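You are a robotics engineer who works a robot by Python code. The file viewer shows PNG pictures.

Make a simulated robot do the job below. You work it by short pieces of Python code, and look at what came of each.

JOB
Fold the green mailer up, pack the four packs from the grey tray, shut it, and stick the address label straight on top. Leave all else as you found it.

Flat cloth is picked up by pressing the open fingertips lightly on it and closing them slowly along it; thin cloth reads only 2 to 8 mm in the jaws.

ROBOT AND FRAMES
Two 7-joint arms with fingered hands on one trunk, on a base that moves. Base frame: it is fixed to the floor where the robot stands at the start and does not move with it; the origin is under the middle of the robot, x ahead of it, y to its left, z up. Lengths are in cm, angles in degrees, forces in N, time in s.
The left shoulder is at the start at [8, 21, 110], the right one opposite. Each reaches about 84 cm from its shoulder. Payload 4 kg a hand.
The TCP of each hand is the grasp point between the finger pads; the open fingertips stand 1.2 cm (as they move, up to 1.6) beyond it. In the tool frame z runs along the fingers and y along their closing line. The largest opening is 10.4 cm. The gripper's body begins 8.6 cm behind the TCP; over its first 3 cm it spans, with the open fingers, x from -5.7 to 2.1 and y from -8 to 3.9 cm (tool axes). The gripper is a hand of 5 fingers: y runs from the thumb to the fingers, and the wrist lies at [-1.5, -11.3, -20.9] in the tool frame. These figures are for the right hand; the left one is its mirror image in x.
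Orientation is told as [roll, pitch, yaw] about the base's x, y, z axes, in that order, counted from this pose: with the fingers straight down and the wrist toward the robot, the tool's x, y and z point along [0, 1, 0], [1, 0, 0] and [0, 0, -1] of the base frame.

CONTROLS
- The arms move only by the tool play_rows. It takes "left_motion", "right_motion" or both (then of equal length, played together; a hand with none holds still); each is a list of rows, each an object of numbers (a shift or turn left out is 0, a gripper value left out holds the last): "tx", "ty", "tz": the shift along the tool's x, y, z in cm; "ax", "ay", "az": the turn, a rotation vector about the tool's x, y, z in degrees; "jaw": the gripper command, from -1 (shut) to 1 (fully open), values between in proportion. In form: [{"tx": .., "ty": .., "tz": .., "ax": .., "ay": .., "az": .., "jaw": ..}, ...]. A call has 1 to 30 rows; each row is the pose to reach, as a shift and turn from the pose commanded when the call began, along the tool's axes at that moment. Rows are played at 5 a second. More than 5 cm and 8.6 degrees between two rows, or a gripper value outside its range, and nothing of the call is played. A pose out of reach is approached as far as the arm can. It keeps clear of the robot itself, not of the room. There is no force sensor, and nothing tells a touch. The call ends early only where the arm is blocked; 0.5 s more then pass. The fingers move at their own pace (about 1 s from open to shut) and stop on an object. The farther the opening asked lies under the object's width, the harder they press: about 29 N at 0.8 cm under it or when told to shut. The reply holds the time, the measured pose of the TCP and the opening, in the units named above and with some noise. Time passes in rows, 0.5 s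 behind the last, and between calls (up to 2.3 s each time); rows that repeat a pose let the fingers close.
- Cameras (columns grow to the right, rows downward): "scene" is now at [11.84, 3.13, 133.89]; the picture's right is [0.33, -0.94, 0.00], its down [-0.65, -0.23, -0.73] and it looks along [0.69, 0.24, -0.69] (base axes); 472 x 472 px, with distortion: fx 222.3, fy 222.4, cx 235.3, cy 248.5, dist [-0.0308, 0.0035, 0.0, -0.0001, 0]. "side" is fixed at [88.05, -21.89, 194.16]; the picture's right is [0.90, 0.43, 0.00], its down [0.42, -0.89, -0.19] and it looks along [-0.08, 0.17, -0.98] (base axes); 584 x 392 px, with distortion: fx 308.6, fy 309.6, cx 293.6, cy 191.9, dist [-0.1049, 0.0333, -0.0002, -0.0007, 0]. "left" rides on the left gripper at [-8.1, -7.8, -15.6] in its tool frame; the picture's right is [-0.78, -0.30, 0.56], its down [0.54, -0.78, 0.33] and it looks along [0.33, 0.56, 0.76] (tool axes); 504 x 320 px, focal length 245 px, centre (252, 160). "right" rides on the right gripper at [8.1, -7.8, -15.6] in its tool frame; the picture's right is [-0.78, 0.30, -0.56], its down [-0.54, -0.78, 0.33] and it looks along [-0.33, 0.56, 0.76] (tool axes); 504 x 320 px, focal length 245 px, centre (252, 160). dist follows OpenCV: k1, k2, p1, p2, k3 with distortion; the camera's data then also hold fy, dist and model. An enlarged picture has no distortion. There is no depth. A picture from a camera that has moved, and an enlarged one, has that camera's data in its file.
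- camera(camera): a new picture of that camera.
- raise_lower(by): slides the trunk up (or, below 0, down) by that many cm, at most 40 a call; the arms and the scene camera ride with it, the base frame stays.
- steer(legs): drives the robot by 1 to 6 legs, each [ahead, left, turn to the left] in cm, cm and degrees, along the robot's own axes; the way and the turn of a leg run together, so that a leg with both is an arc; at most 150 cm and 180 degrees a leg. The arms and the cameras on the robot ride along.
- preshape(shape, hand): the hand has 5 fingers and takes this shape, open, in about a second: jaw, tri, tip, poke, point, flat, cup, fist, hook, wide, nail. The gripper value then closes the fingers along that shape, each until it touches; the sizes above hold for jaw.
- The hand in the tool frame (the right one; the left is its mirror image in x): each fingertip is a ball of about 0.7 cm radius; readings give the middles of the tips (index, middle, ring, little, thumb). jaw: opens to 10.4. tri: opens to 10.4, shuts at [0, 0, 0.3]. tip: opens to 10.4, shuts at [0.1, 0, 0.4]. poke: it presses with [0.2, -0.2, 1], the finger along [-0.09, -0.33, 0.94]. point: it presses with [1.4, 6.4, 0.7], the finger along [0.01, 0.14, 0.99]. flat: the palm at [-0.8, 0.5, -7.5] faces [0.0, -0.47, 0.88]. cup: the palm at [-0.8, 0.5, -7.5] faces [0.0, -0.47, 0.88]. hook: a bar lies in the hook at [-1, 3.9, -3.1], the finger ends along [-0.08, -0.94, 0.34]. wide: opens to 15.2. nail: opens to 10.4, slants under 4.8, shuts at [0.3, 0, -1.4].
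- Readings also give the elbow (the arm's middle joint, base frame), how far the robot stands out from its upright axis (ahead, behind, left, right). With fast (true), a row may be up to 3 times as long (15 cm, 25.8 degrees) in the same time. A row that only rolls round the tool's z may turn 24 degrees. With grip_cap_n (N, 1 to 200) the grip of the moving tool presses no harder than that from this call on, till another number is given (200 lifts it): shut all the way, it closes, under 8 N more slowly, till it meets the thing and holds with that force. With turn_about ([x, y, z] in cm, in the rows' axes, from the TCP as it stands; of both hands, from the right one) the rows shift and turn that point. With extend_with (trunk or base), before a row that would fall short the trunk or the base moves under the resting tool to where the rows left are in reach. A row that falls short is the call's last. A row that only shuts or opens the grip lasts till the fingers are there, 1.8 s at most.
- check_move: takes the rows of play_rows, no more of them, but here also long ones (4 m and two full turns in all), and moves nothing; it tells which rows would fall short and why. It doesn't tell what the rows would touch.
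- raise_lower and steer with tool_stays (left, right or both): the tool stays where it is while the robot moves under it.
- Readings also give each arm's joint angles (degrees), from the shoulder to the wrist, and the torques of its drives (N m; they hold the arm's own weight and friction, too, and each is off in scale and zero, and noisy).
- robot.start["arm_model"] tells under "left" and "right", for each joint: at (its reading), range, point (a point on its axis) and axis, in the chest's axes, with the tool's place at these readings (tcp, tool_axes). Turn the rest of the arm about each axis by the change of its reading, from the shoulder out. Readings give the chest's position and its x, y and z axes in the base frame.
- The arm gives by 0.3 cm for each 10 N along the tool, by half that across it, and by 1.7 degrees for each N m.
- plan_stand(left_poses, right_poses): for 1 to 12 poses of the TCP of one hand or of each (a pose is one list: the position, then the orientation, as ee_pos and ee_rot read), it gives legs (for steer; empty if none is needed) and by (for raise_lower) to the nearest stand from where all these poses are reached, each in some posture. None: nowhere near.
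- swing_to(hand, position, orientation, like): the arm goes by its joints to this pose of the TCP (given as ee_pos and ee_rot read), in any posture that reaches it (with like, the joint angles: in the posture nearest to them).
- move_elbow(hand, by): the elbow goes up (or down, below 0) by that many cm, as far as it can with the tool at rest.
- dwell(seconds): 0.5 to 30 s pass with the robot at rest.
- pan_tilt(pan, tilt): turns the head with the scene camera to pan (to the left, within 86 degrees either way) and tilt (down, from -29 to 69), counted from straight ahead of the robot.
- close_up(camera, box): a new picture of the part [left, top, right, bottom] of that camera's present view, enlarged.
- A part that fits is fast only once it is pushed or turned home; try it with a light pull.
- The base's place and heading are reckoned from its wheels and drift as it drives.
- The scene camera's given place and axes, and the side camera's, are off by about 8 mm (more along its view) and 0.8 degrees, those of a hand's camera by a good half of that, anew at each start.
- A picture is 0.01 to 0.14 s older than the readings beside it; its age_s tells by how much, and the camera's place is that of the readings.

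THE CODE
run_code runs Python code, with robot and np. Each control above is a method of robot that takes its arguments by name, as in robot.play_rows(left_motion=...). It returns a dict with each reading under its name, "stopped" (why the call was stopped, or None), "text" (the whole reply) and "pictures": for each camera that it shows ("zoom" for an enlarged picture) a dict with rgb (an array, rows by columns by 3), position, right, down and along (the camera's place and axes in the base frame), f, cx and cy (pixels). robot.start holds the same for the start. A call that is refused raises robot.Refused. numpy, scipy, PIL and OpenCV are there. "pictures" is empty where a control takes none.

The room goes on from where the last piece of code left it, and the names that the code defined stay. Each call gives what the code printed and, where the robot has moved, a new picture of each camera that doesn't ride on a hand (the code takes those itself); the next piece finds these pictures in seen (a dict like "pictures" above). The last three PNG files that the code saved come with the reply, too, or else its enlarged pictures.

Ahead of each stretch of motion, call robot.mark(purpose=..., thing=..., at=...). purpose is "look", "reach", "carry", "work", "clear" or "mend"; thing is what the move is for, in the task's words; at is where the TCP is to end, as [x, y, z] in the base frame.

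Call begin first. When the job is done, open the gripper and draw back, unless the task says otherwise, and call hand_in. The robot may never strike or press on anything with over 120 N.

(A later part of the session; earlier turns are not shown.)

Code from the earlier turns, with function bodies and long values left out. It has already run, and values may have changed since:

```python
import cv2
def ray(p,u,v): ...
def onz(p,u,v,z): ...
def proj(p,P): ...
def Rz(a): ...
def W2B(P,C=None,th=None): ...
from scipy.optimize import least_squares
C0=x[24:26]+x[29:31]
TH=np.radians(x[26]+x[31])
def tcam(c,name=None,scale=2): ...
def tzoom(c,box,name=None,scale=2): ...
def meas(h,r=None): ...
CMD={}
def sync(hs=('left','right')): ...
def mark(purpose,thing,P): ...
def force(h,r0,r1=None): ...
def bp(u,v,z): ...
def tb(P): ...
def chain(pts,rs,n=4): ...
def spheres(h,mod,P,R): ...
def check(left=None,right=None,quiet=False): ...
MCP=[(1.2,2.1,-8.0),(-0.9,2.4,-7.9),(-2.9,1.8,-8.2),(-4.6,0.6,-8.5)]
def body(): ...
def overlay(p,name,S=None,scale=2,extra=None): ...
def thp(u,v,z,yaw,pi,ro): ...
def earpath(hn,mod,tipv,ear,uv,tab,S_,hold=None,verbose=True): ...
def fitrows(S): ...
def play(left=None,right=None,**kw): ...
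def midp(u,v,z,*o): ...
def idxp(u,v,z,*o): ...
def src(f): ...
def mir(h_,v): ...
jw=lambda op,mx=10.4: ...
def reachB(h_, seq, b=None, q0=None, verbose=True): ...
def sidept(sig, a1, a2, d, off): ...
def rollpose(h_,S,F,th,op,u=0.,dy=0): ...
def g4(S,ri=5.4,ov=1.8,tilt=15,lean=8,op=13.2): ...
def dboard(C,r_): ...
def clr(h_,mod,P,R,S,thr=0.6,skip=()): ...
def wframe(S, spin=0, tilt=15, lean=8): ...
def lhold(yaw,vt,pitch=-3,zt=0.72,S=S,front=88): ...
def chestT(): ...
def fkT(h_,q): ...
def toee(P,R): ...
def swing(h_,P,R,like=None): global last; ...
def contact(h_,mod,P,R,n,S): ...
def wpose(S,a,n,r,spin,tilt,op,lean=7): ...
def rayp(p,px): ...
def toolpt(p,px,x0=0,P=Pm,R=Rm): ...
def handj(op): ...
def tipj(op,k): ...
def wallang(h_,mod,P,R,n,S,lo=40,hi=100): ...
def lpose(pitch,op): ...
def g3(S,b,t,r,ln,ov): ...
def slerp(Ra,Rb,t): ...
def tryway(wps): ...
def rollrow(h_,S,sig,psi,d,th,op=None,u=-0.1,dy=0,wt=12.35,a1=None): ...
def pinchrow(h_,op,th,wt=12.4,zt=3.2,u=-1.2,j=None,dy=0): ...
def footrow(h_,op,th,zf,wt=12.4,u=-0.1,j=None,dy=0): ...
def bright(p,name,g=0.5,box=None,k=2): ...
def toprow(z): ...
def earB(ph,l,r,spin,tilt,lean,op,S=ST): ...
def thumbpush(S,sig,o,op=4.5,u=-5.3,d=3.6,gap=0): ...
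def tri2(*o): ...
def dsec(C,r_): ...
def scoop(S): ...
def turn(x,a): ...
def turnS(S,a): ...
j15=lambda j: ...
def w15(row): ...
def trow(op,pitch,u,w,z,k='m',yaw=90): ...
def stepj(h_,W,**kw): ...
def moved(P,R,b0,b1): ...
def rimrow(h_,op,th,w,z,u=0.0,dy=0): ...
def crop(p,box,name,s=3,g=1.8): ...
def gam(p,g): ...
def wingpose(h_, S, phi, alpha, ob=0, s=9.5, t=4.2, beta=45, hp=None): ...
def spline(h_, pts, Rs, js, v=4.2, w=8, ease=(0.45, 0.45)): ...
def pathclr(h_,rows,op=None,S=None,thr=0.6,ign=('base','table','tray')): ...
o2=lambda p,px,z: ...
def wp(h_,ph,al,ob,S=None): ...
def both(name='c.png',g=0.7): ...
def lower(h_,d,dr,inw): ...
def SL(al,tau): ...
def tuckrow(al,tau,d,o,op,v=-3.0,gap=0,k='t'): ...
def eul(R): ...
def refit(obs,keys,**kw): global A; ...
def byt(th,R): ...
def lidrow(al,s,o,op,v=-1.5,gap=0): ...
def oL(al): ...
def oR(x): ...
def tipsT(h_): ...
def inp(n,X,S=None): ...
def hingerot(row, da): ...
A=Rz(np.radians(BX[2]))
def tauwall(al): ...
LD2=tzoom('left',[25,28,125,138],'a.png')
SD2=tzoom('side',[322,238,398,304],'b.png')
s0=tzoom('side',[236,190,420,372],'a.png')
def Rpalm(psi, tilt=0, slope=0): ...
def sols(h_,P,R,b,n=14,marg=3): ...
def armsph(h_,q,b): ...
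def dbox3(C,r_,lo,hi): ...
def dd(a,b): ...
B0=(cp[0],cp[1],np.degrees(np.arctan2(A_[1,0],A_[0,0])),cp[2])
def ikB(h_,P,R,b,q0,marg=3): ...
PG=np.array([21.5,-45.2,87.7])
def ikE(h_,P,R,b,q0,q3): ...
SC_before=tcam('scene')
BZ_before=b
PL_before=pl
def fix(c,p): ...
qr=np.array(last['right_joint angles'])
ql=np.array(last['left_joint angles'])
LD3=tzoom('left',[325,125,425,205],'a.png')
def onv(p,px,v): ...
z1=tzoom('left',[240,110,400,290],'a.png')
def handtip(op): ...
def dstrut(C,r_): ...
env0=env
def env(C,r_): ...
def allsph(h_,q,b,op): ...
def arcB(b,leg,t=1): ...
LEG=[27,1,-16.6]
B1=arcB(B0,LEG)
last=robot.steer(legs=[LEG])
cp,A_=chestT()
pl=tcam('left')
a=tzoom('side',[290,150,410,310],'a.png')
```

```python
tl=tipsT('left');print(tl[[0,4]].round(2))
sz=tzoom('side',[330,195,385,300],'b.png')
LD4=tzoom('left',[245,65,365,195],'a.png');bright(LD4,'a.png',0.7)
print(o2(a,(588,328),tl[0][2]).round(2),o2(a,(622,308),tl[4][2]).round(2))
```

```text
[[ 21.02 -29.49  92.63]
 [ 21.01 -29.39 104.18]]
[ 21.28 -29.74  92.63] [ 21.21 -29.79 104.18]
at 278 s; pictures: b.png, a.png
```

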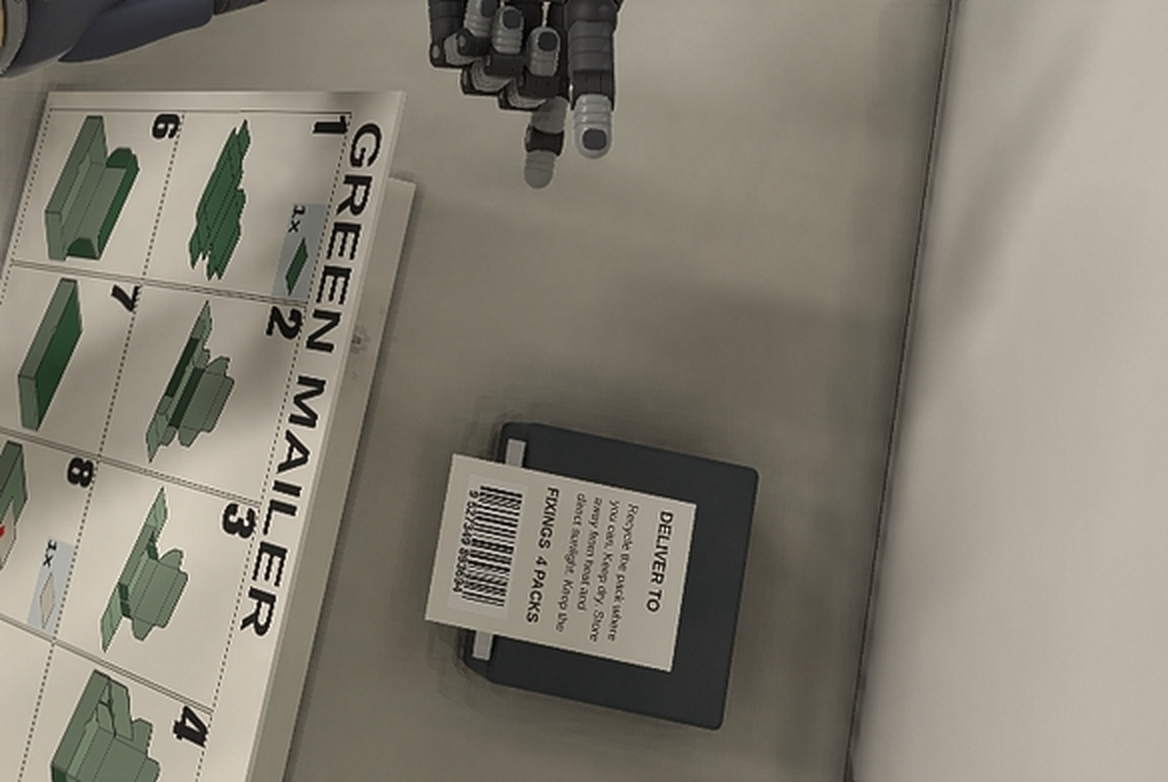

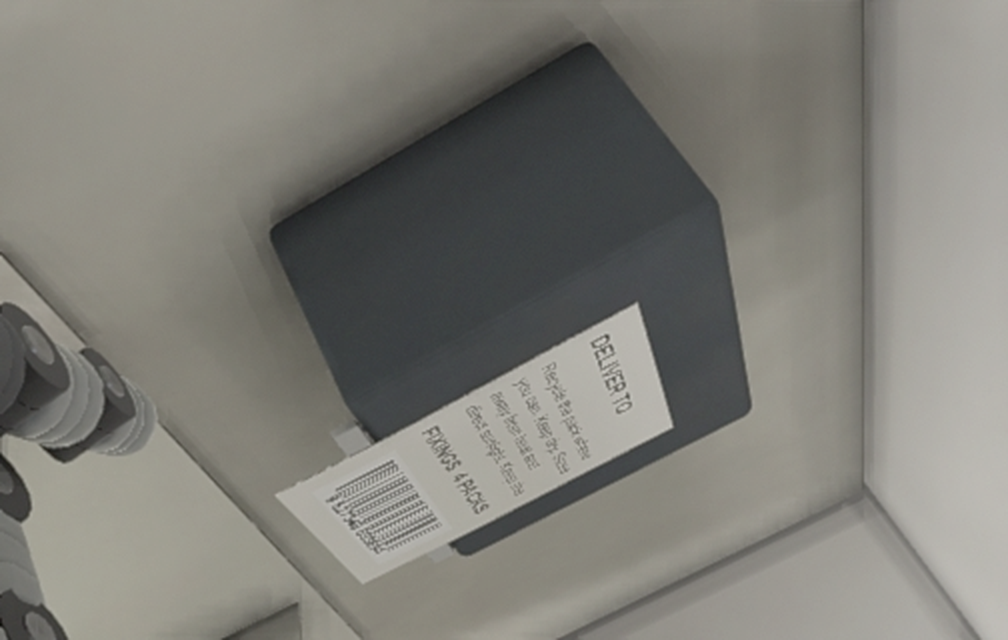

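```python
off=np.mean([o2(sz,(539,172),tl[0][2])-tl[0],o2(sz,(593,139),tl[4][2])-tl[4]],0);print('side - odo',(o2(sz,(539,172),tl[0][2])-tl[0]).round(2),(o2(sz,(593,139),tl[4][2])-tl[4]).round(2))
sz2=dict(sz);sz2['position']=sz['position']-off
LP=[]
for nm,p1,p2 in [('near-left',(275,494),(453,454)),('near-right',(363,583),(425,619)),('far-right',(674,428),(671,671)),('far-left',(638,302),(696,504)),('bar',(331,437),(508,439))]:
    X,e=tri2((LD4,p1),(sz2,p2));print(nm,X,e);LP.append(X)
LW,LL=7.55,11.3
def labpts(x): return np.array([(-LL/2,LW/2,0),(-LL/2,-LW/2,0),(LL/2,-LW/2,0),(LL/2,LW/2,0)])@Rz(np.radians(x[3])).T+x[:3]
px=np.array([(275,494),(363,583),(674,428),(638,302)])
s_=least_squares(lambda x:((proj(LD4,labpts(x))+.5)*2-.5-px).ravel(),[26,-46.7,87.7,0]);print(s_.x.round(2),s_.fun.round(1),labpts(s_.x).round(2))
```

```text
side - odo [ 0.23 -0.43  0.  ] [ 0.23 -0.45  0.  ]
near-left [ 20.43 -42.54  87.25] [0.2, 0.2]
near-right [ 20.48 -50.07  87.45] [0.21, 0.21]
far-right [ 31.89 -49.93  87.69] [0.29, 0.29]
far-left [ 31.91 -42.38  87.48] [0.31, 0.31]
bar [ 22.83 -41.33  87.22] [0.21, 0.21]
[ 26.47 -45.5   87.94  -0.51] [ 1.5  2.  -1.2  1.  -2.2 -2.7  1.4 -0.4] [[ 20.85 -41.68  87.94]
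 [ 20.78 -49.23  87.94]
 [ 32.08 -49.33  87.94]
 [ 32.15 -41.78  87.94]]
at 278 s; pictures: none, as the robot has not moved
```

```python
cp,A_=chestT();B1=(cp[0],cp[1],np.degrees(np.arctan2(A_[1,0],A_[0,0])),cp[2])
RG=Rpalm(-88)
P1=np.array([21.25,-40.6,87.7])
rows=spline('left',[CMD['left'][0],(21.6,-33.5,91.5),(21.4,-37.5,88.2),P1],[CMD['left'][1],slerp(CMD['left'][1],RG,.7),RG,RG],[1,jw(4.5),jw(3),jw(3)],v=2.9)
q=np.array(last['left_joint angles'])
for r_ in rows:
    q,e=ikE('left',r_[0],r_[1],B1,q,-88);C,rr_=allsph('left',q,B1,(r_[2]+1)*5.2);print(r_[0].round(1),q.round(),round(e,2),env(C+off,rr_))
if check(left=rows):
    mark('reach','address label',(21.25,-44.3,87.7))
    play(left=rows);print(W2B(last['left_elbow']).round(1),last['left_fingertips'])
    tl=tipsT('left');print(tl[[0,4]].round(2))
    sz=tzoom('side',[322,232,382,292],'b.png')
    LD5=tzoom('left',[180,90,400,260],'a.png');bright(LD5,'a.png',0.7)
```

```text
[ 21.2 -29.7  97.1] [ 21.  83. -88.  83. -94.  38.  -4.] 0.0 {'board': 7.5, 'box': 15.8, 'disp': 10.4, 'table': 10.2, 'wall': 12.9, 'sec': 35.5, 'strut': 10.6}
[ 21.5 -31.1  94.7] [ 18.  80. -88.  78. -92.  37. -11.] 0.0 {'board': 8.7, 'box': 14.0, 'disp': 8.6, 'table': 8.6, 'wall': 12.0, 'sec': 34.8, 'strut': 9.6}
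[ 21.6 -32.7  92.4] [ 15.  77. -88.  72. -89.  36. -18.] 0.0 {'board': 9.7, 'box': 12.6, 'disp': 6.8, 'table': 7.0, 'wall': 11.3, 'sec': 34.1, 'strut': 8.5}
[ 21.6 -34.5  90.4] [ 11.  75. -88.  67. -85.  35. -24.] 0.0 {'board': 10.0, 'box': 11.4, 'disp': 5.0, 'table': 5.3, 'wall': 10.8, 'sec': 33.5, 'strut': 7.0}
[ 21.4 -36.7  88.5] [  6.  74. -88.  60. -81.  34. -30.] 0.0 {'board': 9.8, 'box': 10.5, 'disp': 3.0, 'table': 3.7, 'wall': 10.5, 'sec': 33.0, 'strut': 5.0}
[ 21.3 -39.2  87.8] [  1.  74. -88.  53. -77.  33. -34.] 0.0 {'board': 8.7, 'box': 10.5, 'disp': 1.4, 'table': 3.1, 'wall': 10.5, 'sec': 32.7, 'strut': 2.6}
[ 21.2 -40.6  87.7] [ -2.  74. -88.  50. -76.  33. -35.] 0.0 {'board': 8.0, 'box': 10.7, 'disp': 1.2, 'table': 3.0, 'wall': 10.6, 'sec': 32.6, 'strut': 1.5}
left pos [ 21.35 -40.71  87.55] err [ 0.1  -0.11 -0.15] rerr [-0.01  0.3   0.1 ] w 2.77 
   q [ -2.1  72.1 -83.1  50.6 -81.5  35.2 -33.5] tq [ 0.21 15.4   5.03  2.6   0.21 -0.89 -0.04]
[  9.9   9.  101.6] [[-0.15, 1.83, 0.36], [0.88, -0.41, -4.78], [2.45, -0.68, -5.59], [3.73, -0.83, -6.17], [-0.11, -2.02, 0.21]]
[[ 21.5  -41.06  85.72]
 [ 21.48 -40.91  89.57]]
at 280 s; pictures: scene, side, b.png, a.png
```

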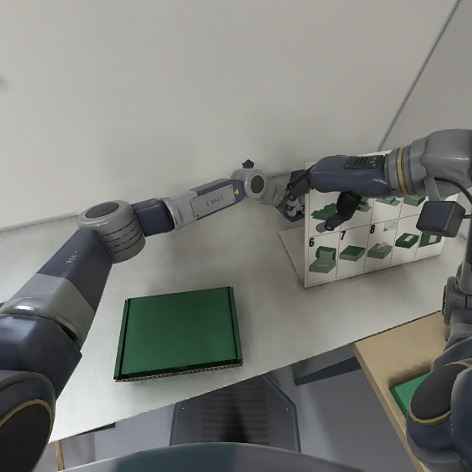

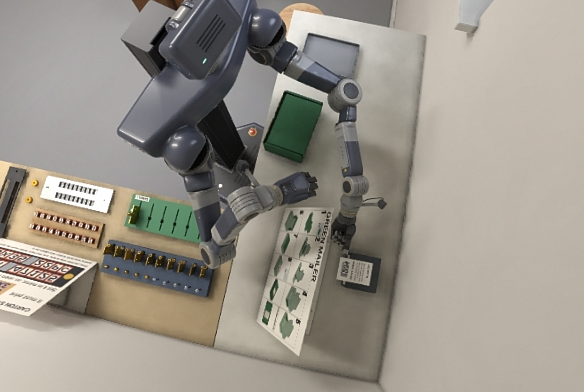

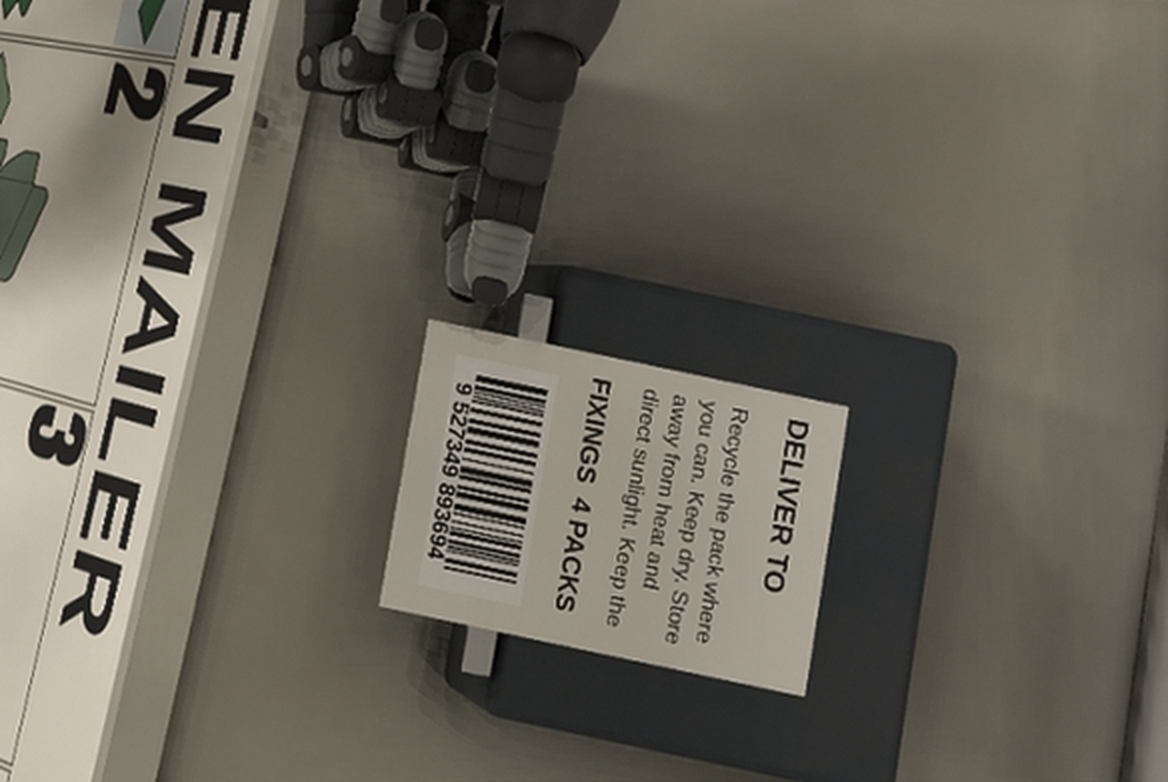

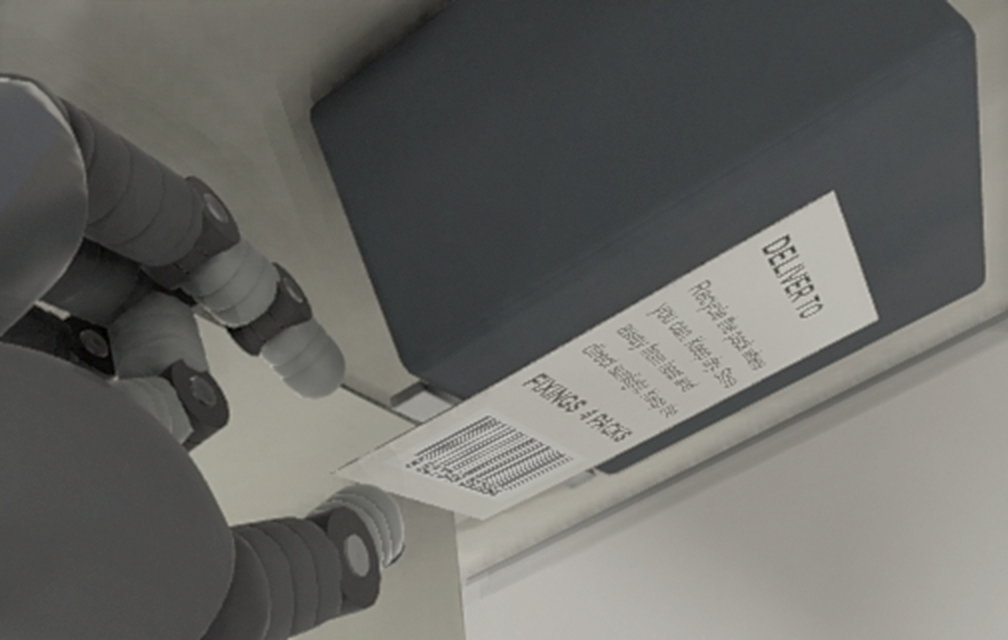

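```python
off=o2(sz,(492,272),tl[4][2])-tl[4];print('side-odo',off.round(2))
sz2=dict(sz);sz2['position']=sz['position']-off
print('tips in left cam',((proj(LD5,tl[[0,4]])+.5)*2-.5).round())
print('index',tri2((LD5,(313,366)),(sz2,(474,274))),'thumb',tri2((LD5,(366,527)),(sz2,(492,272))))
for nm,p1,p2 in [('near-left',(332,472),(428,320)),('near-right',(481,520),(379,605)),('far-right',(879,318),(805,696)),('far-left',(834,191),(849,407)),('bar',(391,409),(524,295))]:
    X,e=tri2((LD5,p1),(sz2,p2));print(nm,X,e)
overlay(LD5,'a.png',extra=[(tl[0],0.7),(tl[4],0.75)])
```

```text
side-odo [ 0.08 -0.52  0.  ]
tips in left cam [[309. 383.]
 [356. 552.]]
index (array([ 21.72, -40.97,  85.45]), [0.05, 0.05]) thumb (array([ 21.66, -40.97,  89.17]), [0.13, 0.13])
near-left [ 20.5  -42.49  87.12] [0.1, 0.1]
near-right [ 20.53 -50.01  87.29] [0.1, 0.1]
far-right [ 32.05 -49.91  87.4 ] [0.24, 0.24]
far-left [ 32.04 -42.35  87.3 ] [0.25, 0.25]
bar [ 22.92 -41.3   87.1 ] [0.1, 0.1]
at 280 s; pictures: a.png
```

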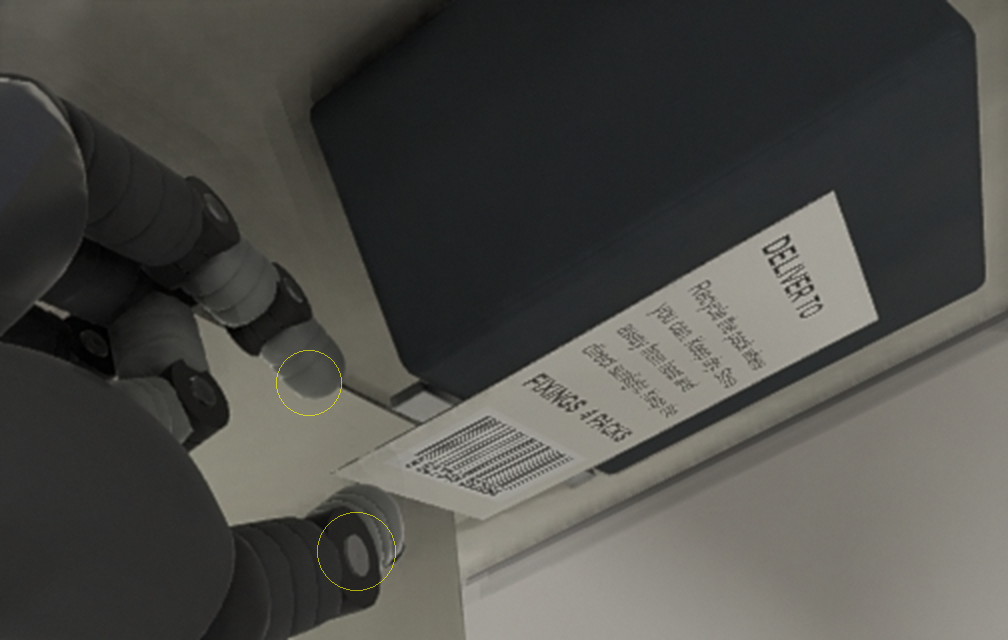

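```python
P2=np.array([21.17,-44.3,87.72])
rows=[((P1+P2)/2+[0,-0.3,0],RG,jw(3)),(P2,RG,jw(3)),(P2,RG,jw(2)),(P2,RG,-1)]
mark('reach','address label',P2)
play(left=rows);print(last['left_fingertips'])
tl=tipsT('left');print(tl[[0,4]].round(2))
sz=tzoom('side',[322,232,382,292],'b.png')
LD6=tzoom('left',[180,90,400,260],'a.png');bright(LD6,'a.png',0.7)
```

```text
left pos [ 21.16 -44.5   87.53] err [-0.01 -0.2  -0.19] rerr [0.03 0.5  0.1 ] w 0.01 
   q [-10.7  73.1 -80.2  40.2 -78.9  35.7 -37.3] tq [ 0.13 16.01  4.74  2.55  0.36 -0.61 -0.13]
[[-0.27, 0.23, 0.43], [0.83, -0.31, -4.98], [2.45, -0.65, -5.74], [3.64, -0.75, -6.39], [-0.02, -0.67, 0.21]]
[[ 21.45 -44.92  87.3 ]
 [ 21.2  -44.71  88.2 ]]
at 282 s; pictures: scene, side, b.png, a.png
```

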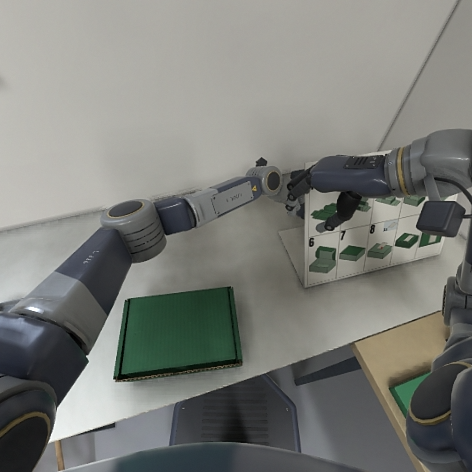

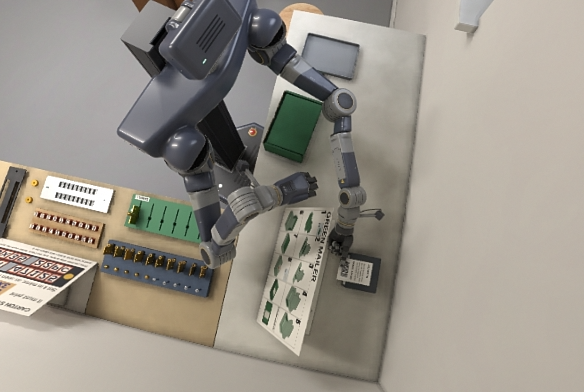

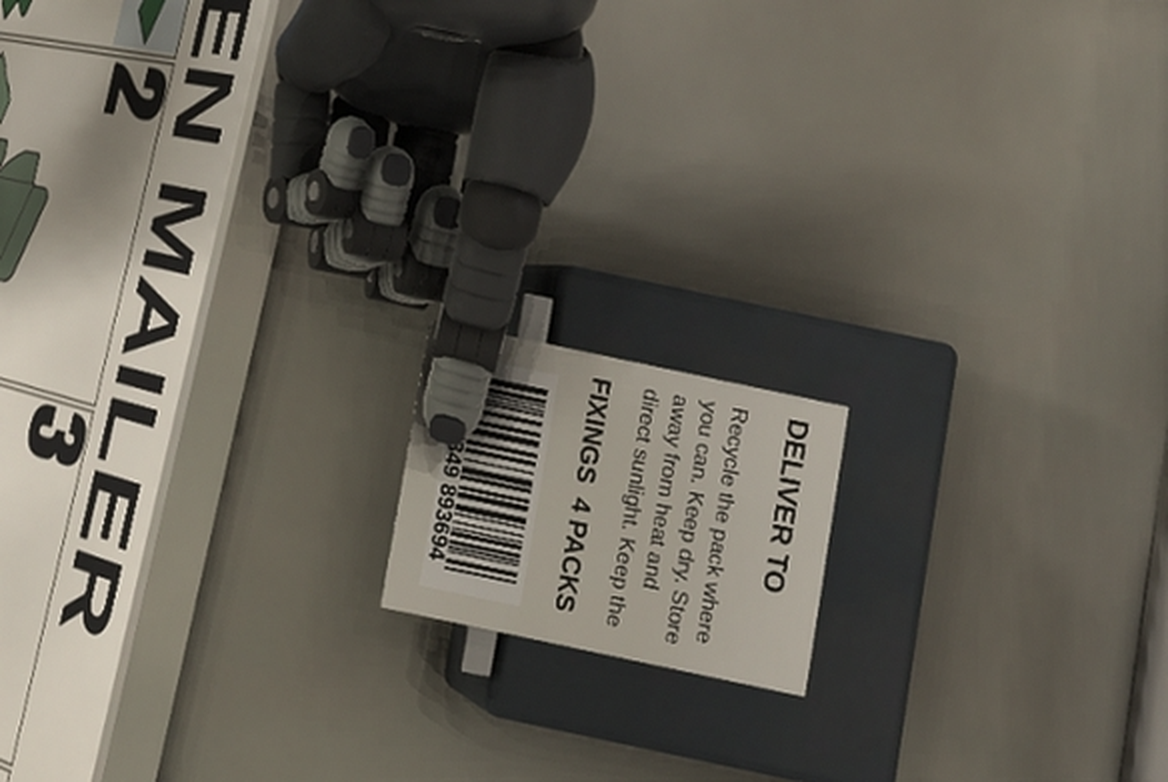

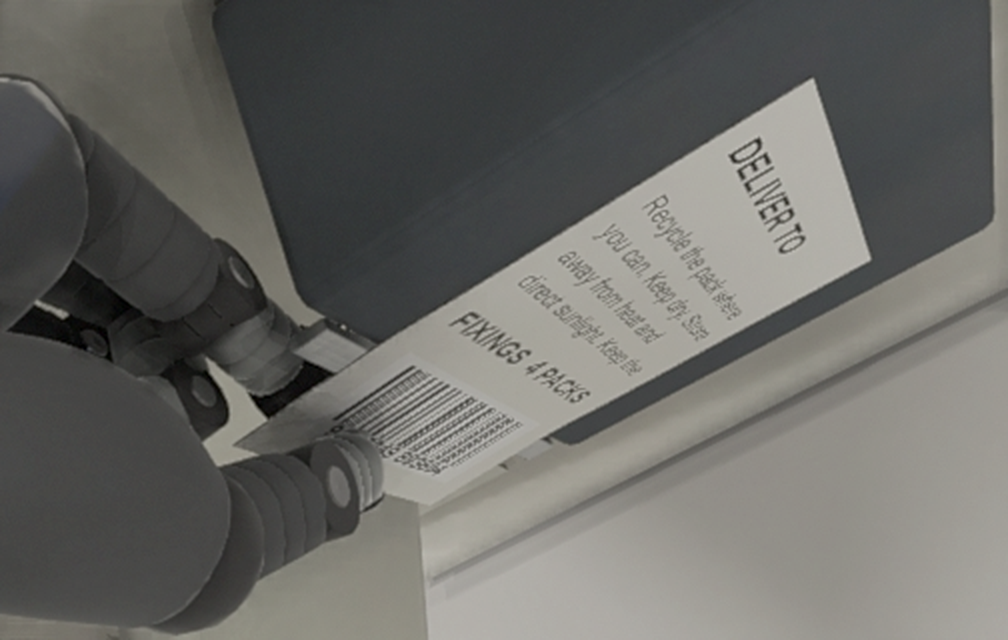

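```python
rows=[(P2+[0.27*h_,0,h_],Rpalm(-88,0,sl),-1) for h_,sl in [(0.7,3),(1.7,7),(2.9,10),(4.2,12),(5.5,13)]]
q=np.array(last['left_joint angles'])
for r_ in rows:
    q,e=ikE('left',r_[0],r_[1],B1,q,-82);C,rr_=allsph('left',q,B1,0);print(r_[0].round(1),q.round(),round(e,2),env(C+off,rr_))
if check(left=rows):
    R0=last
    mark('work','address label (peel it off the dispenser)',rows[-1][0])
    play(left=rows);print(last['left_fingertips'],force('left',R0).round(1))
    tl=tipsT('left');print(tl[[0,4]].round(2))
    sz=tzoom('side',[322,232,392,297],'b.png')
    LD6=tzoom('left',[160,50,440,270],'a.png');bright(LD6,'a.png',0.7)
```

```text
[ 21.4 -44.3  88.4] [-11.  75. -82.  37. -72.  38. -40.] 0.0 {'board': 5.8, 'box': 10.4, 'disp': 0.6, 'table': 4.4, 'wall': 10.2, 'sec': 32.7, 'strut': 1.3}
[ 21.6 -44.3  89.4] [-12.  76. -82.  35. -66.  41. -41.] 0.0 {'board': 6.2, 'box': 11.2, 'disp': 0.3, 'table': 5.5, 'wall': 9.4, 'sec': 33.1, 'strut': 1.9}
[ 22.  -44.3  90.6] [-12.  78. -82.  32. -62.  44. -41.] 0.0 {'board': 6.4, 'box': 12.0, 'disp': 0.1, 'table': 6.7, 'wall': 8.7, 'sec': 33.7, 'strut': 2.5}
[ 22.3 -44.3  91.9] [-13.  80. -82.  30. -60.  47. -41.] 0.0 {'board': 6.6, 'box': 12.8, 'disp': 0.5, 'table': 8.0, 'wall': 8.1, 'sec': 34.4, 'strut': 3.3}
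[ 22.7 -44.3  93.2] [-13.  81. -82.  29. -58.  49. -41.] 0.0 {'board': 6.7, 'box': 13.5, 'disp': 1.7, 'table': 9.3, 'wall': 7.7, 'sec': 35.2, 'strut': 4.0}
left pos [ 22.96 -44.46  93.05] err [ 0.31 -0.16 -0.17] rerr [-0.07 -0.   -0.19] w 0.01 
   q [-13.5  79.  -72.4  29.7 -69.   50.7 -39.4] tq [-0.25 16.26  3.78  2.29  0.67 -0.53 -0.08]
[[-0.2, 0.18, 0.36], [0.82, -0.16, -5.93], [2.49, -0.39, -6.57], [3.71, -0.45, -7.1], [-0.02, -0.67, 0.21]] [-0.6  1.   0.5]
[[ 23.13 -44.81  92.83]
 [ 23.14 -44.67  93.7 ]]
at 284 s; pictures: scene, side, b.png, a.png
```

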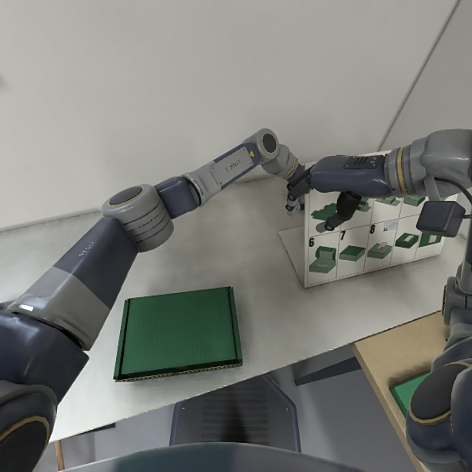

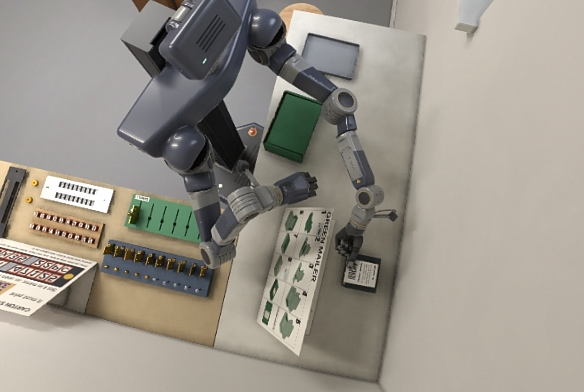

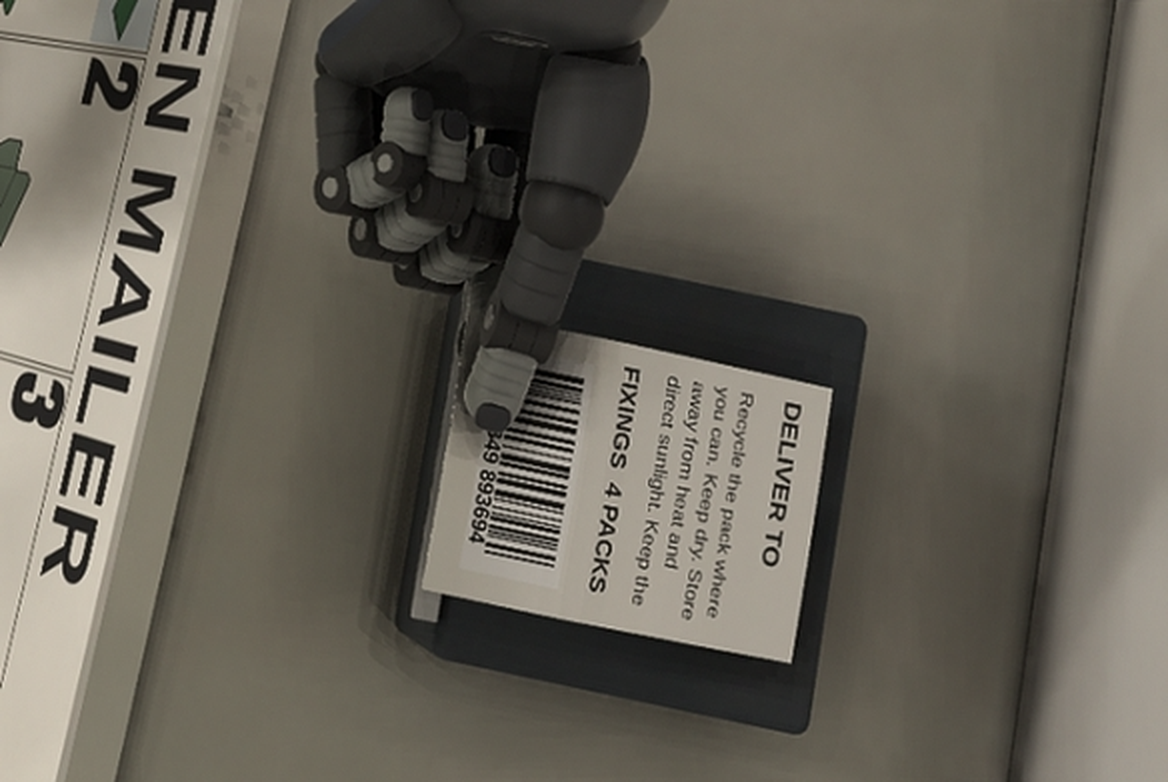

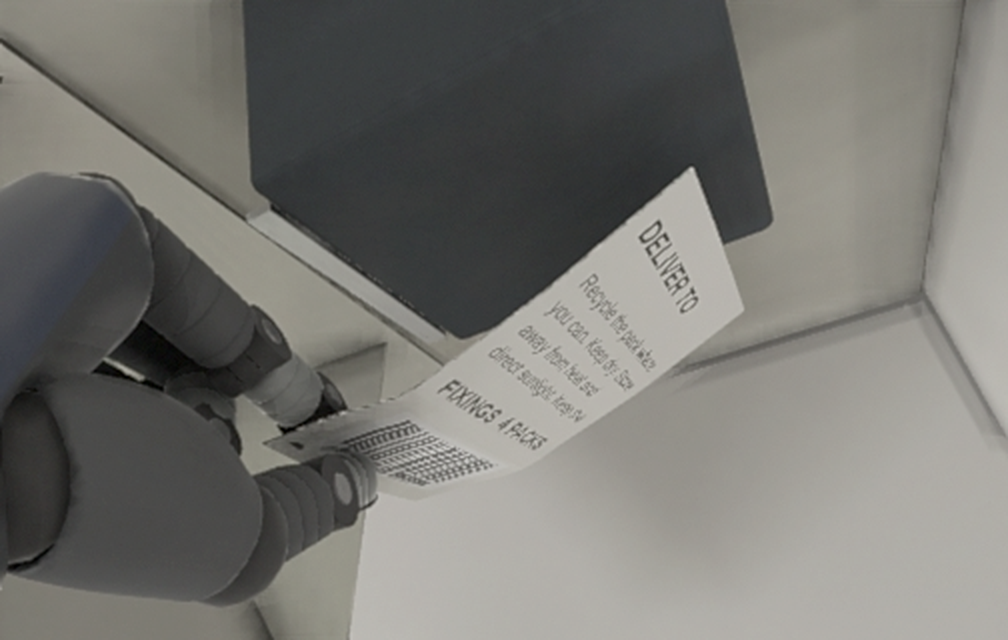

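```python
off=o2(sz,(494,403),tl[4][2])-tl[4];print('side-odo',off.round(2))
sz2=dict(sz);sz2['position']=sz['position']-off
P,R=meas('left')
for nm,p1,p2 in [('near-right',(416,499),(423,589)),('far-right',(745,309),(792,662)),('far-left',(692,167),(832,388)),('barcode far-left',(410,420),(584,379)),('barcode far-right',(493,465),(556,567)),('F',(447,384),(632,368)),('S',(541,446),(597,590)),('D',(648,225),(792,404)),('O',(692,308),(771,564)),('blk far-right',(773,226),(808,730))]:
    X,e=tri2((LD6,p1),(sz2,p2));print(nm,X,e,'tool',(R.T@(X-P)).round(2))
```

```text
side-odo [-0.05 -0.59  0.  ]
near-right [ 22.28 -49.95  93.14] [0.08, 0.08] tool [0.86 0.07 5.47]
far-right [ 33.2  -49.89  90.4 ] [0.15, 0.15] tool [-10.4    0.28   5.76]
far-left [ 33.19 -42.33  90.22] [0.15, 0.15] tool [-10.66   0.46  -1.8 ]
barcode far-left [ 25.68 -43.58  92.93] [0.1, 0.1] tool [-2.7  -0.49 -0.8 ]
barcode far-right [ 25.67 -48.61  93.12] [0.04, 0.04] tool [-2.49 -0.68  4.23]
F [ 27.01 -43.01  92.6 ] [0.12, 0.12] tool [-4.09 -0.47 -1.32]
S [ 27.   -49.01  92.82] [0.11, 0.11] tool [-3.84 -0.68  4.67]
D [ 32.03 -43.01  90.67] [0.15, 0.15] tool [-9.41  0.28 -1.16]
O [ 32.07 -47.4   90.91] [0.14, 0.14] tool [-9.26  0.04  3.23]
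blk far-right [ 34.79 -51.79  87.36] [0.17, 0.17] tool [-12.57   2.89   7.73]
at 284 s; pictures: none, as the robot has not moved
```

```python
LEGB=[-27,-1,16.6];B2=arcB(B1,LEGB);print(np.round(B2,1))
def xfer(P,R,bf,bt):
    Af,At=Rz(np.radians(bf[2])),Rz(np.radians(bt[2]));Q=At@Af.T
    return np.array([bt[0],bt[1],bt[3]])+Q@(np.array(P)-np.array([bf[0],bf[1],bf[3]])),Q@R
SLP=24
RP=A@Rpalm(-88,0,SLP);PH=bp(-3.6,-0.1,16.0)
Pe,Re=xfer(PH,RP,B2,B1);print(Pe.round(1))
rows=spline('left',[CMD['left'][0],(22.8,-38,95.2),(21.3,-28,96.3),Pe],[CMD['left'][1],CMD['left'][1],slerp(CMD['left'][1],Re,.35),Re],[-1]*4,v=3.8)
q=np.array(last['left_joint angles']);qr=np.array(last['right_joint angles']);SRs=allsph('right',qr,B1,4)
LABT=np.array([(0.9,0.1,5.6),(-10.4,0.4,5.8),(-10.6,0.4,-1.8),(-5,-0.4,5.7)])
for r_ in rows:
    q,e=ikE('left',r_[0],r_[1],B1,q,-78);S_=allsph('left',q,B1,0);Lb=LABT@r_[1].T+r_[0]
    print(r_[0].round(1),q.round(),round(e,2),{k:v for k,v in env(*S_).items() if k in('board','box','wall','strut')},dd(S_,SRs),'label',{k:v for k,v in env(Lb,np.zeros(4)).items() if k in('board','disp')},dd((Lb,np.zeros(4)),SRs))
for t in (0.3,0.6,1):
    b_=arcB(B1,LEGB,t);P_,R_=xfer(Pe,Re,B1,b_);print(t,env(*allsph('left',q,b_,0)),env(LABT@R_.T+P_,np.zeros(4))['box'])
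print(check(left=rows))
```

```text
[-57.7   1.2   0.1 111.1]
[ 15.9 -15.   96.3]
[ 22.7 -42.7  93.8] [ -9.  80. -78.  35. -65.  49. -37.] 0.0 {'board': 7.3, 'box': 12.8, 'wall': 7.7, 'strut': 3.9} 11.6 label {'board': 14.2, 'disp': 3.3} 29.1
[ 22.8 -39.4  94.9] [ -1.  79. -78.  46. -68.  50. -33.] 0.0 {'board': 8.1, 'box': 12.7, 'wall': 7.6, 'strut': 5.2} 12.8 label {'board': 13.8, 'disp': 4.3} 26.4
[ 22.7 -36.1  95.5] [  5.  79. -78.  52. -67.  53. -33.] 0.0 {'board': 8.6, 'box': 12.6, 'wall': 7.1, 'strut': 7.7} 13.3 label {'board': 13.3, 'disp': 4.8} 23.7
[ 22.3 -32.7  96. ] [ 11.  79. -78.  57. -65.  57. -36.] 0.0 {'board': 8.8, 'box': 12.9, 'wall': 6.6, 'strut': 10.5} 13.3 label {'board': 12.4, 'disp': 5.3} 21.0
[ 21.6 -29.3  96.3] [ 16.  79. -78.  61. -62.  61. -38.] 0.0 {'board': 9.2, 'box': 13.3, 'wall': 6.4, 'strut': 12.0} 13.2 label {'board': 11.4, 'disp': 6.9} 18.5
[ 20.8 -26.   96.3] [ 21.  78. -78.  63. -59.  66. -41.] 0.0 {'board': 10.7, 'box': 13.7, 'wall': 6.1, 'strut': 14.0} 13.2 label {'board': 10.4, 'disp': 8.9} 16.4
[ 19.7 -22.8  96.3] [ 25.  78. -78.  65. -56.  72. -44.] 0.0 {'board': 11.7, 'box': 14.2, 'wall': 6.1, 'strut': 16.3} 13.8 label {'board': 9.2, 'disp': 11.1} 14.5
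[ 18.4 -19.6  96.3] [ 29.  77. -78.  67. -54.  77. -47.] 0.0 {'board': 12.6, 'box': 14.7, 'wall': 6.4, 'strut': 18.7} 14.7 label {'board': 8.9, 'disp': 13.5} 12.9
[ 16.8 -16.5  96.3] [ 33.  77. -78.  69. -53.  83. -49.] 0.0 {'board': 14.1, 'box': 14.2, 'wall': 7.0, 'strut': 21.3} 14.9 label {'board': 9.8, 'disp': 16.0} 11.9
[ 15.9 -15.   96.3] [ 34.  76. -78.  70. -52.  86. -50.] 0.0 {'board': 15.0, 'box': 13.5, 'wall': 7.4, 'strut': 22.6} 15.0 label {'board': 10.6, 'disp': 17.3} 11.8
0.3 {'board': 18.9, 'box': 7.8, 'disp': 34.7, 'table': 12.5, 'wall': 15.4, 'sec': 37.4, 'strut': 27.9} 11.0
0.6 {'board': 24.4, 'box': 5.0, 'disp': 42.6, 'table': 12.5, 'wall': 23.9, 'sec': 36.9, 'strut': 33.1} 8.0
1 {'board': 32.8, 'box': 5.0, 'disp': 53.2, 'table': 12.5, 'wall': 36.1, 'sec': 38.3, 'strut': 39.0} 4.0
True
at 284 s; pictures: scene, side
```

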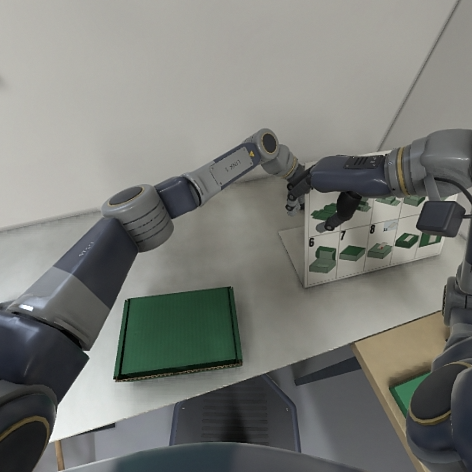

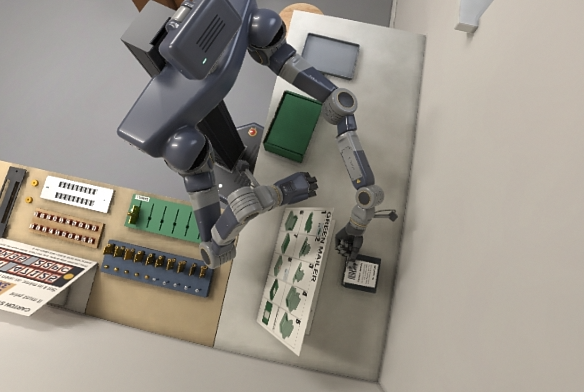

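```python
mark('carry','address label',PH)
play(left=rows)
pl=tcam('left');bright(pl,'c.png',0.7)
print(W2B(last['left_elbow']).round(1),last['left_gripper_width'])
import scipy
rgb=pl['rgb'];P,R=meas('left');q_=proj(pl,np.array([[-6,-0.2,2]])@R.T+P)[0].astype(int);print('label pixel',q_,rgb[q_[1],q_[0]])
Lo=last
last=robot.steer(legs=[LEGB]);print(last['stopped'],last['robot x, y, heading'])
cp,A_=chestT();B2=(cp[0],cp[1],np.degrees(np.arctan2(A_[1,0],A_[0,0])),cp[2]);print(np.round(B2,1))
sync(['left','right']);print(CMD['left'][0].round(1),CMD['right'][0].round(1))
a=tzoom('side',[250,75,335,175],'a.png');b=tzoom('scene',[150,140,300,290],'b.png')
pl=tcam('left');bright(pl,'c.png',0.7)
```

```text
left pos [ 16.26 -14.95  96.09] err [ 0.33  0.01 -0.21] rerr [0.13 0.38 0.06] w 0.01 
   q [ 33.7  72.9 -72.6  70.5 -57.1  88.7 -47.6] tq [-0.17 12.64  5.54  1.94  1.01 -0.17 -0.08]
[  9.1  26.2 101.6] 0.01
label pixel [320 175] [140 141 136]
None [18.0, 7.41, 13.3]
[-56.5   1.1  -0.1 111.1]
[-7.6  1.9 96. ] [-18.8 -11.8 103.8]
at 289 s; pictures: scene, side, a.png, b.png, c.png
```

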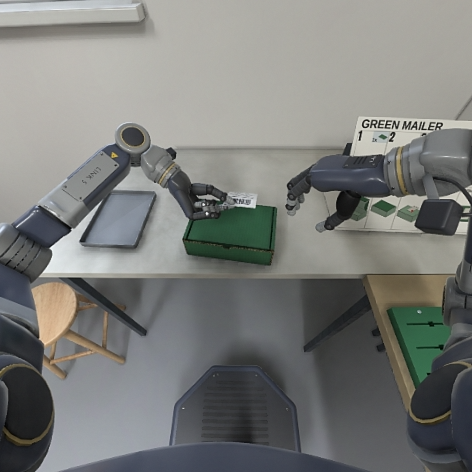

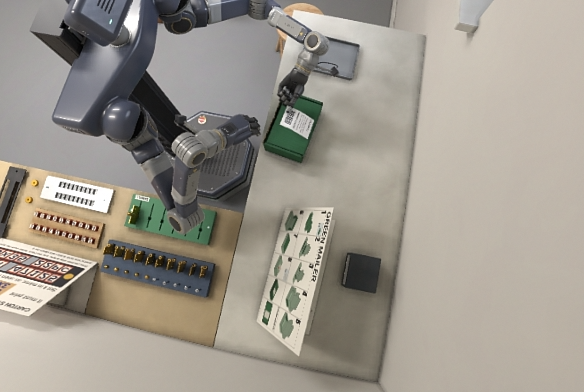

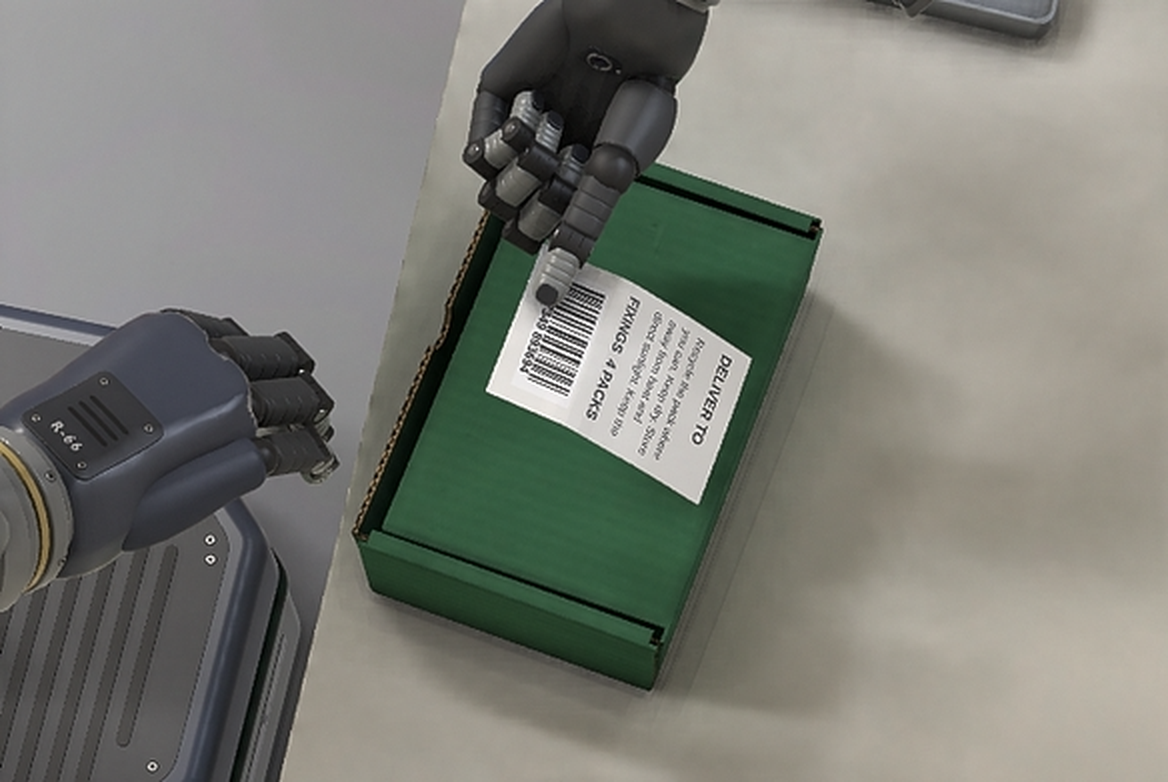

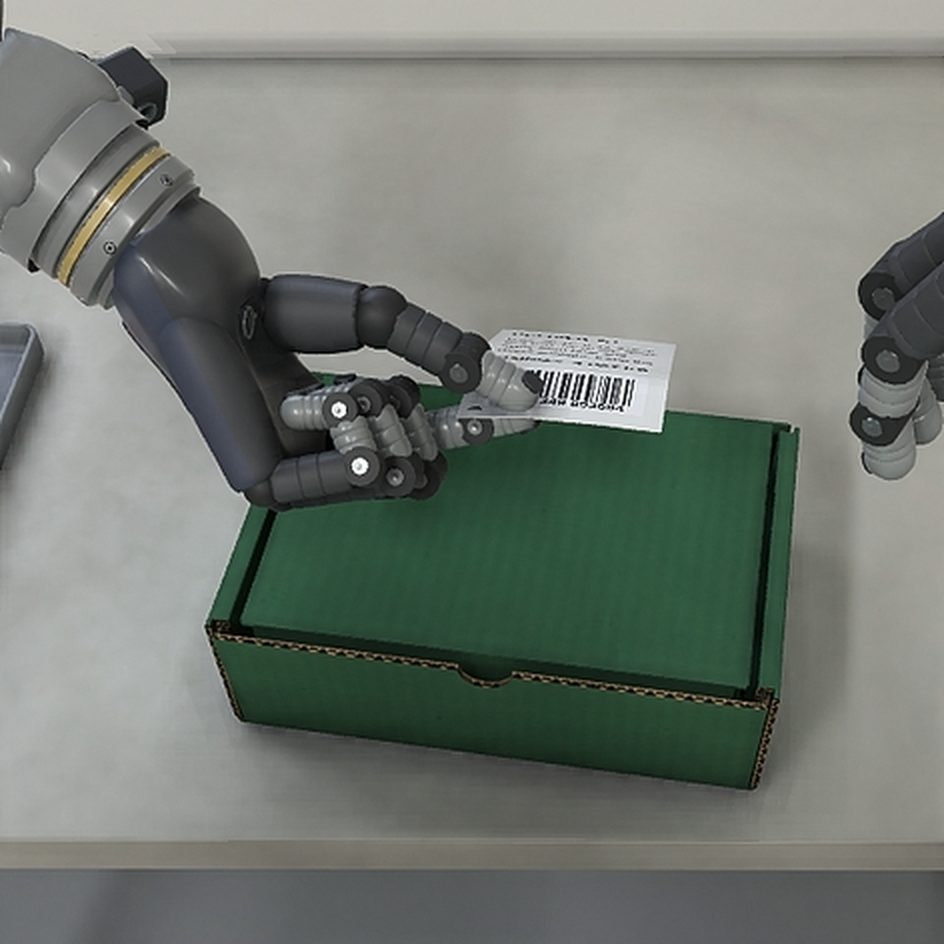

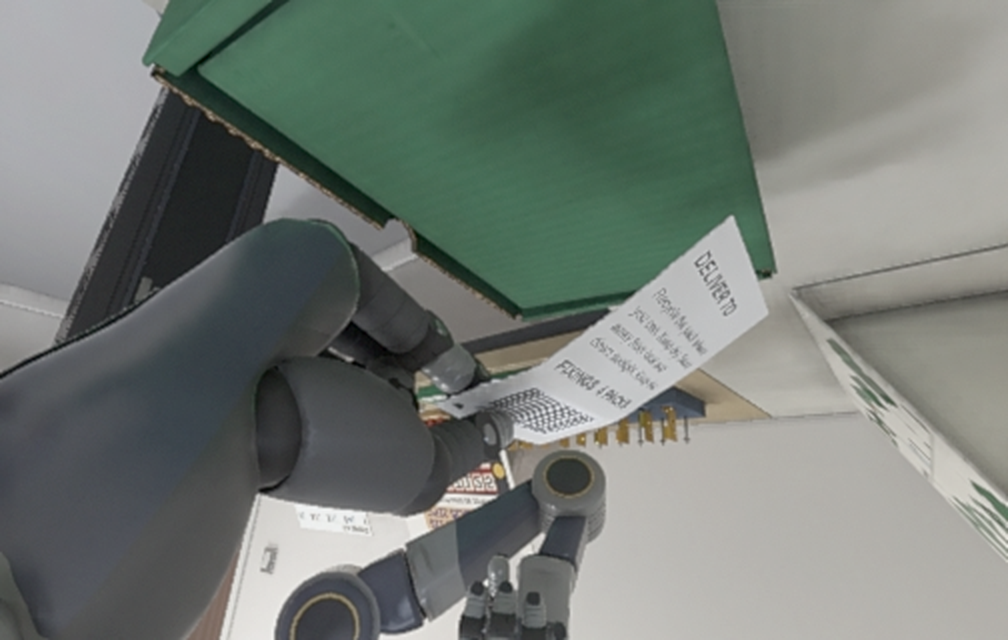

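```python
sc=tcam('scene')
# dense registration on table-plane features (tray, board foot, table edge) plus box corners
pairs=[((165,514),(242,623),86.76),((748,584),(751,688),86.72),((776,284),(777,425),87.2),((167,628),(243,719),80.2),((756,701),(755,788),80.2)]
X0=np.array([o2(BZ_before,p,z) for p,_,z in pairs]);X1=np.array([o2(b,p,z) for _,p,z in pairs]);print((X0-X1).round(2))
g0=cv2.cvtColor(SC_before['rgb'],cv2.COLOR_RGB2GRAY);g1=cv2.cvtColor(sc['rgb'],cv2.COLOR_RGB2GRAY)
pts=np.float32([(137,244),(157,192),(355,114),(360,270),(184,236),(269,260),(272,246)])
zs=[81.85,81.85,106.5,80.1,87.2,80.2,87.2]
p1,st,_=cv2.calcOpticalFlowPyrLK(g0,g1,pts[:,None],None,winSize=(13,13),maxLevel=2)
Y0=np.array([onz(SC_before,*p,z) for p,z in zip(pts,zs)]);Y1=np.array([onz(sc,*p,z) for p,z in zip(p1[:,0],zs)]);print(np.c_[Y0[:,:2],(Y0-Y1)[:,:2]].round(2))
```

```text
[[ 0.05  0.06 -0.  ]
 [ 0.1   0.07  0.  ]
 [ 0.22  0.11  0.  ]
 [-0.04  0.03  0.  ]
 [ 0.09 -0.02  0.  ]]
[[ -9.57  28.15   0.38   0.1 ]
 [ 12.14  26.92   0.28   0.07]
 [ 12.64 -29.65   0.28   0.01]
 [-17.03 -33.24   0.22  -0.09]
 [-10.93  13.56   0.07  -0.  ]
 [-13.87  -8.91   0.17  -0.  ]
 [-14.12  -8.8    0.09  -0.02]]
at 289 s; pictures: none, as the robot has not moved
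```

```python
C0=np.array(C0,float);C0[:2]-=(Rz(TH)@np.array([0.15,0.03,0]))[:2];sync(['left','right'])
cp,A_=chestT();B2=(cp[0],cp[1],np.degrees(np.arctan2(A_[1,0],A_[0,0])),cp[2])
a=tzoom('side',[250,75,335,175]);b=tzoom('scene',[150,140,300,290]);pl=tcam('left')
P,R=meas('left');tl=tipsT('left');print('TCP box',tb(P).round(2),'thumb',tb(tl[4]).round(2),tb(tri2((a,(548,288)),(b,(520,389)))[0]).round(2))
for nm,pa,pb_,pc in [('near-right',(486,390),(662,431),(535,445)),('far-right',(698,503),(676,344),(768,311)),('far-left',(752,358),(499,330),(732,215))]:
    X,e=tri2((a,pa),(b,pb_));Y,e2=tri2((a,pa),(pl,pc));print(nm,tb(X).round(2),e,tb(Y).round(2),e2)
X,e=tri2((pl,(437,401)),(b,(455,417)));print('near-left',tb(X).round(2),e)
for nm,pa,pb_,pc in [('lid FR',(383,529),(751,688),(522,312)),('lid BR',(655,625),(777,425),(757,272))]:
    X,e=tri2((a,pa),(b,pb_));Y,e2=tri2((a,pa),(pl,pc));print(nm,tb(X).round(2),e,tb(Y).round(2),e2)
print('lid FL',tb(tri2((b,(242,623)),(pl,(198,68)))[0]).round(2),'lid BL',tb(o2(a,(809,238),87.3)).round(2))
overlay(a,'a.png');overlay(gam(pl,.7),'c.png')
```

```text
TCP box [-2.08  0.19 15.72] thumb [-1.78 -0.02 16.32] [-1.71 -0.54 16.48]
near-right [-2.65 -5.84 16.08] [0.0, 0.0] [-2.79 -5.7  15.84] [0.1, 0.1]
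far-right [ 7.43 -5.76 11.3 ] [0.0, 0.0] [ 7.62 -5.6  10.85] [0.23, 0.23]
far-left [ 7.37  1.91 11.11] [0.07, 0.07] [ 7.55  1.99 10.72] [0.22, 0.22]
near-left [-2.58  1.92 15.44] [0.16, 0.16]
lid FR [ -6.65 -10.44   6.48] [0.04, 0.04] [ -6.72 -10.33   6.39] [0.07, 0.07]
lid BR [  7.24 -10.65   7.37] [0.02, 0.02] [  7.26 -10.45   6.69] [0.09, 0.09]
lid FL [-6.26 10.97  5.99] lid BL [ 7.5  10.51  7.  ]
at 289 s; pictures: a.png, c.png
```

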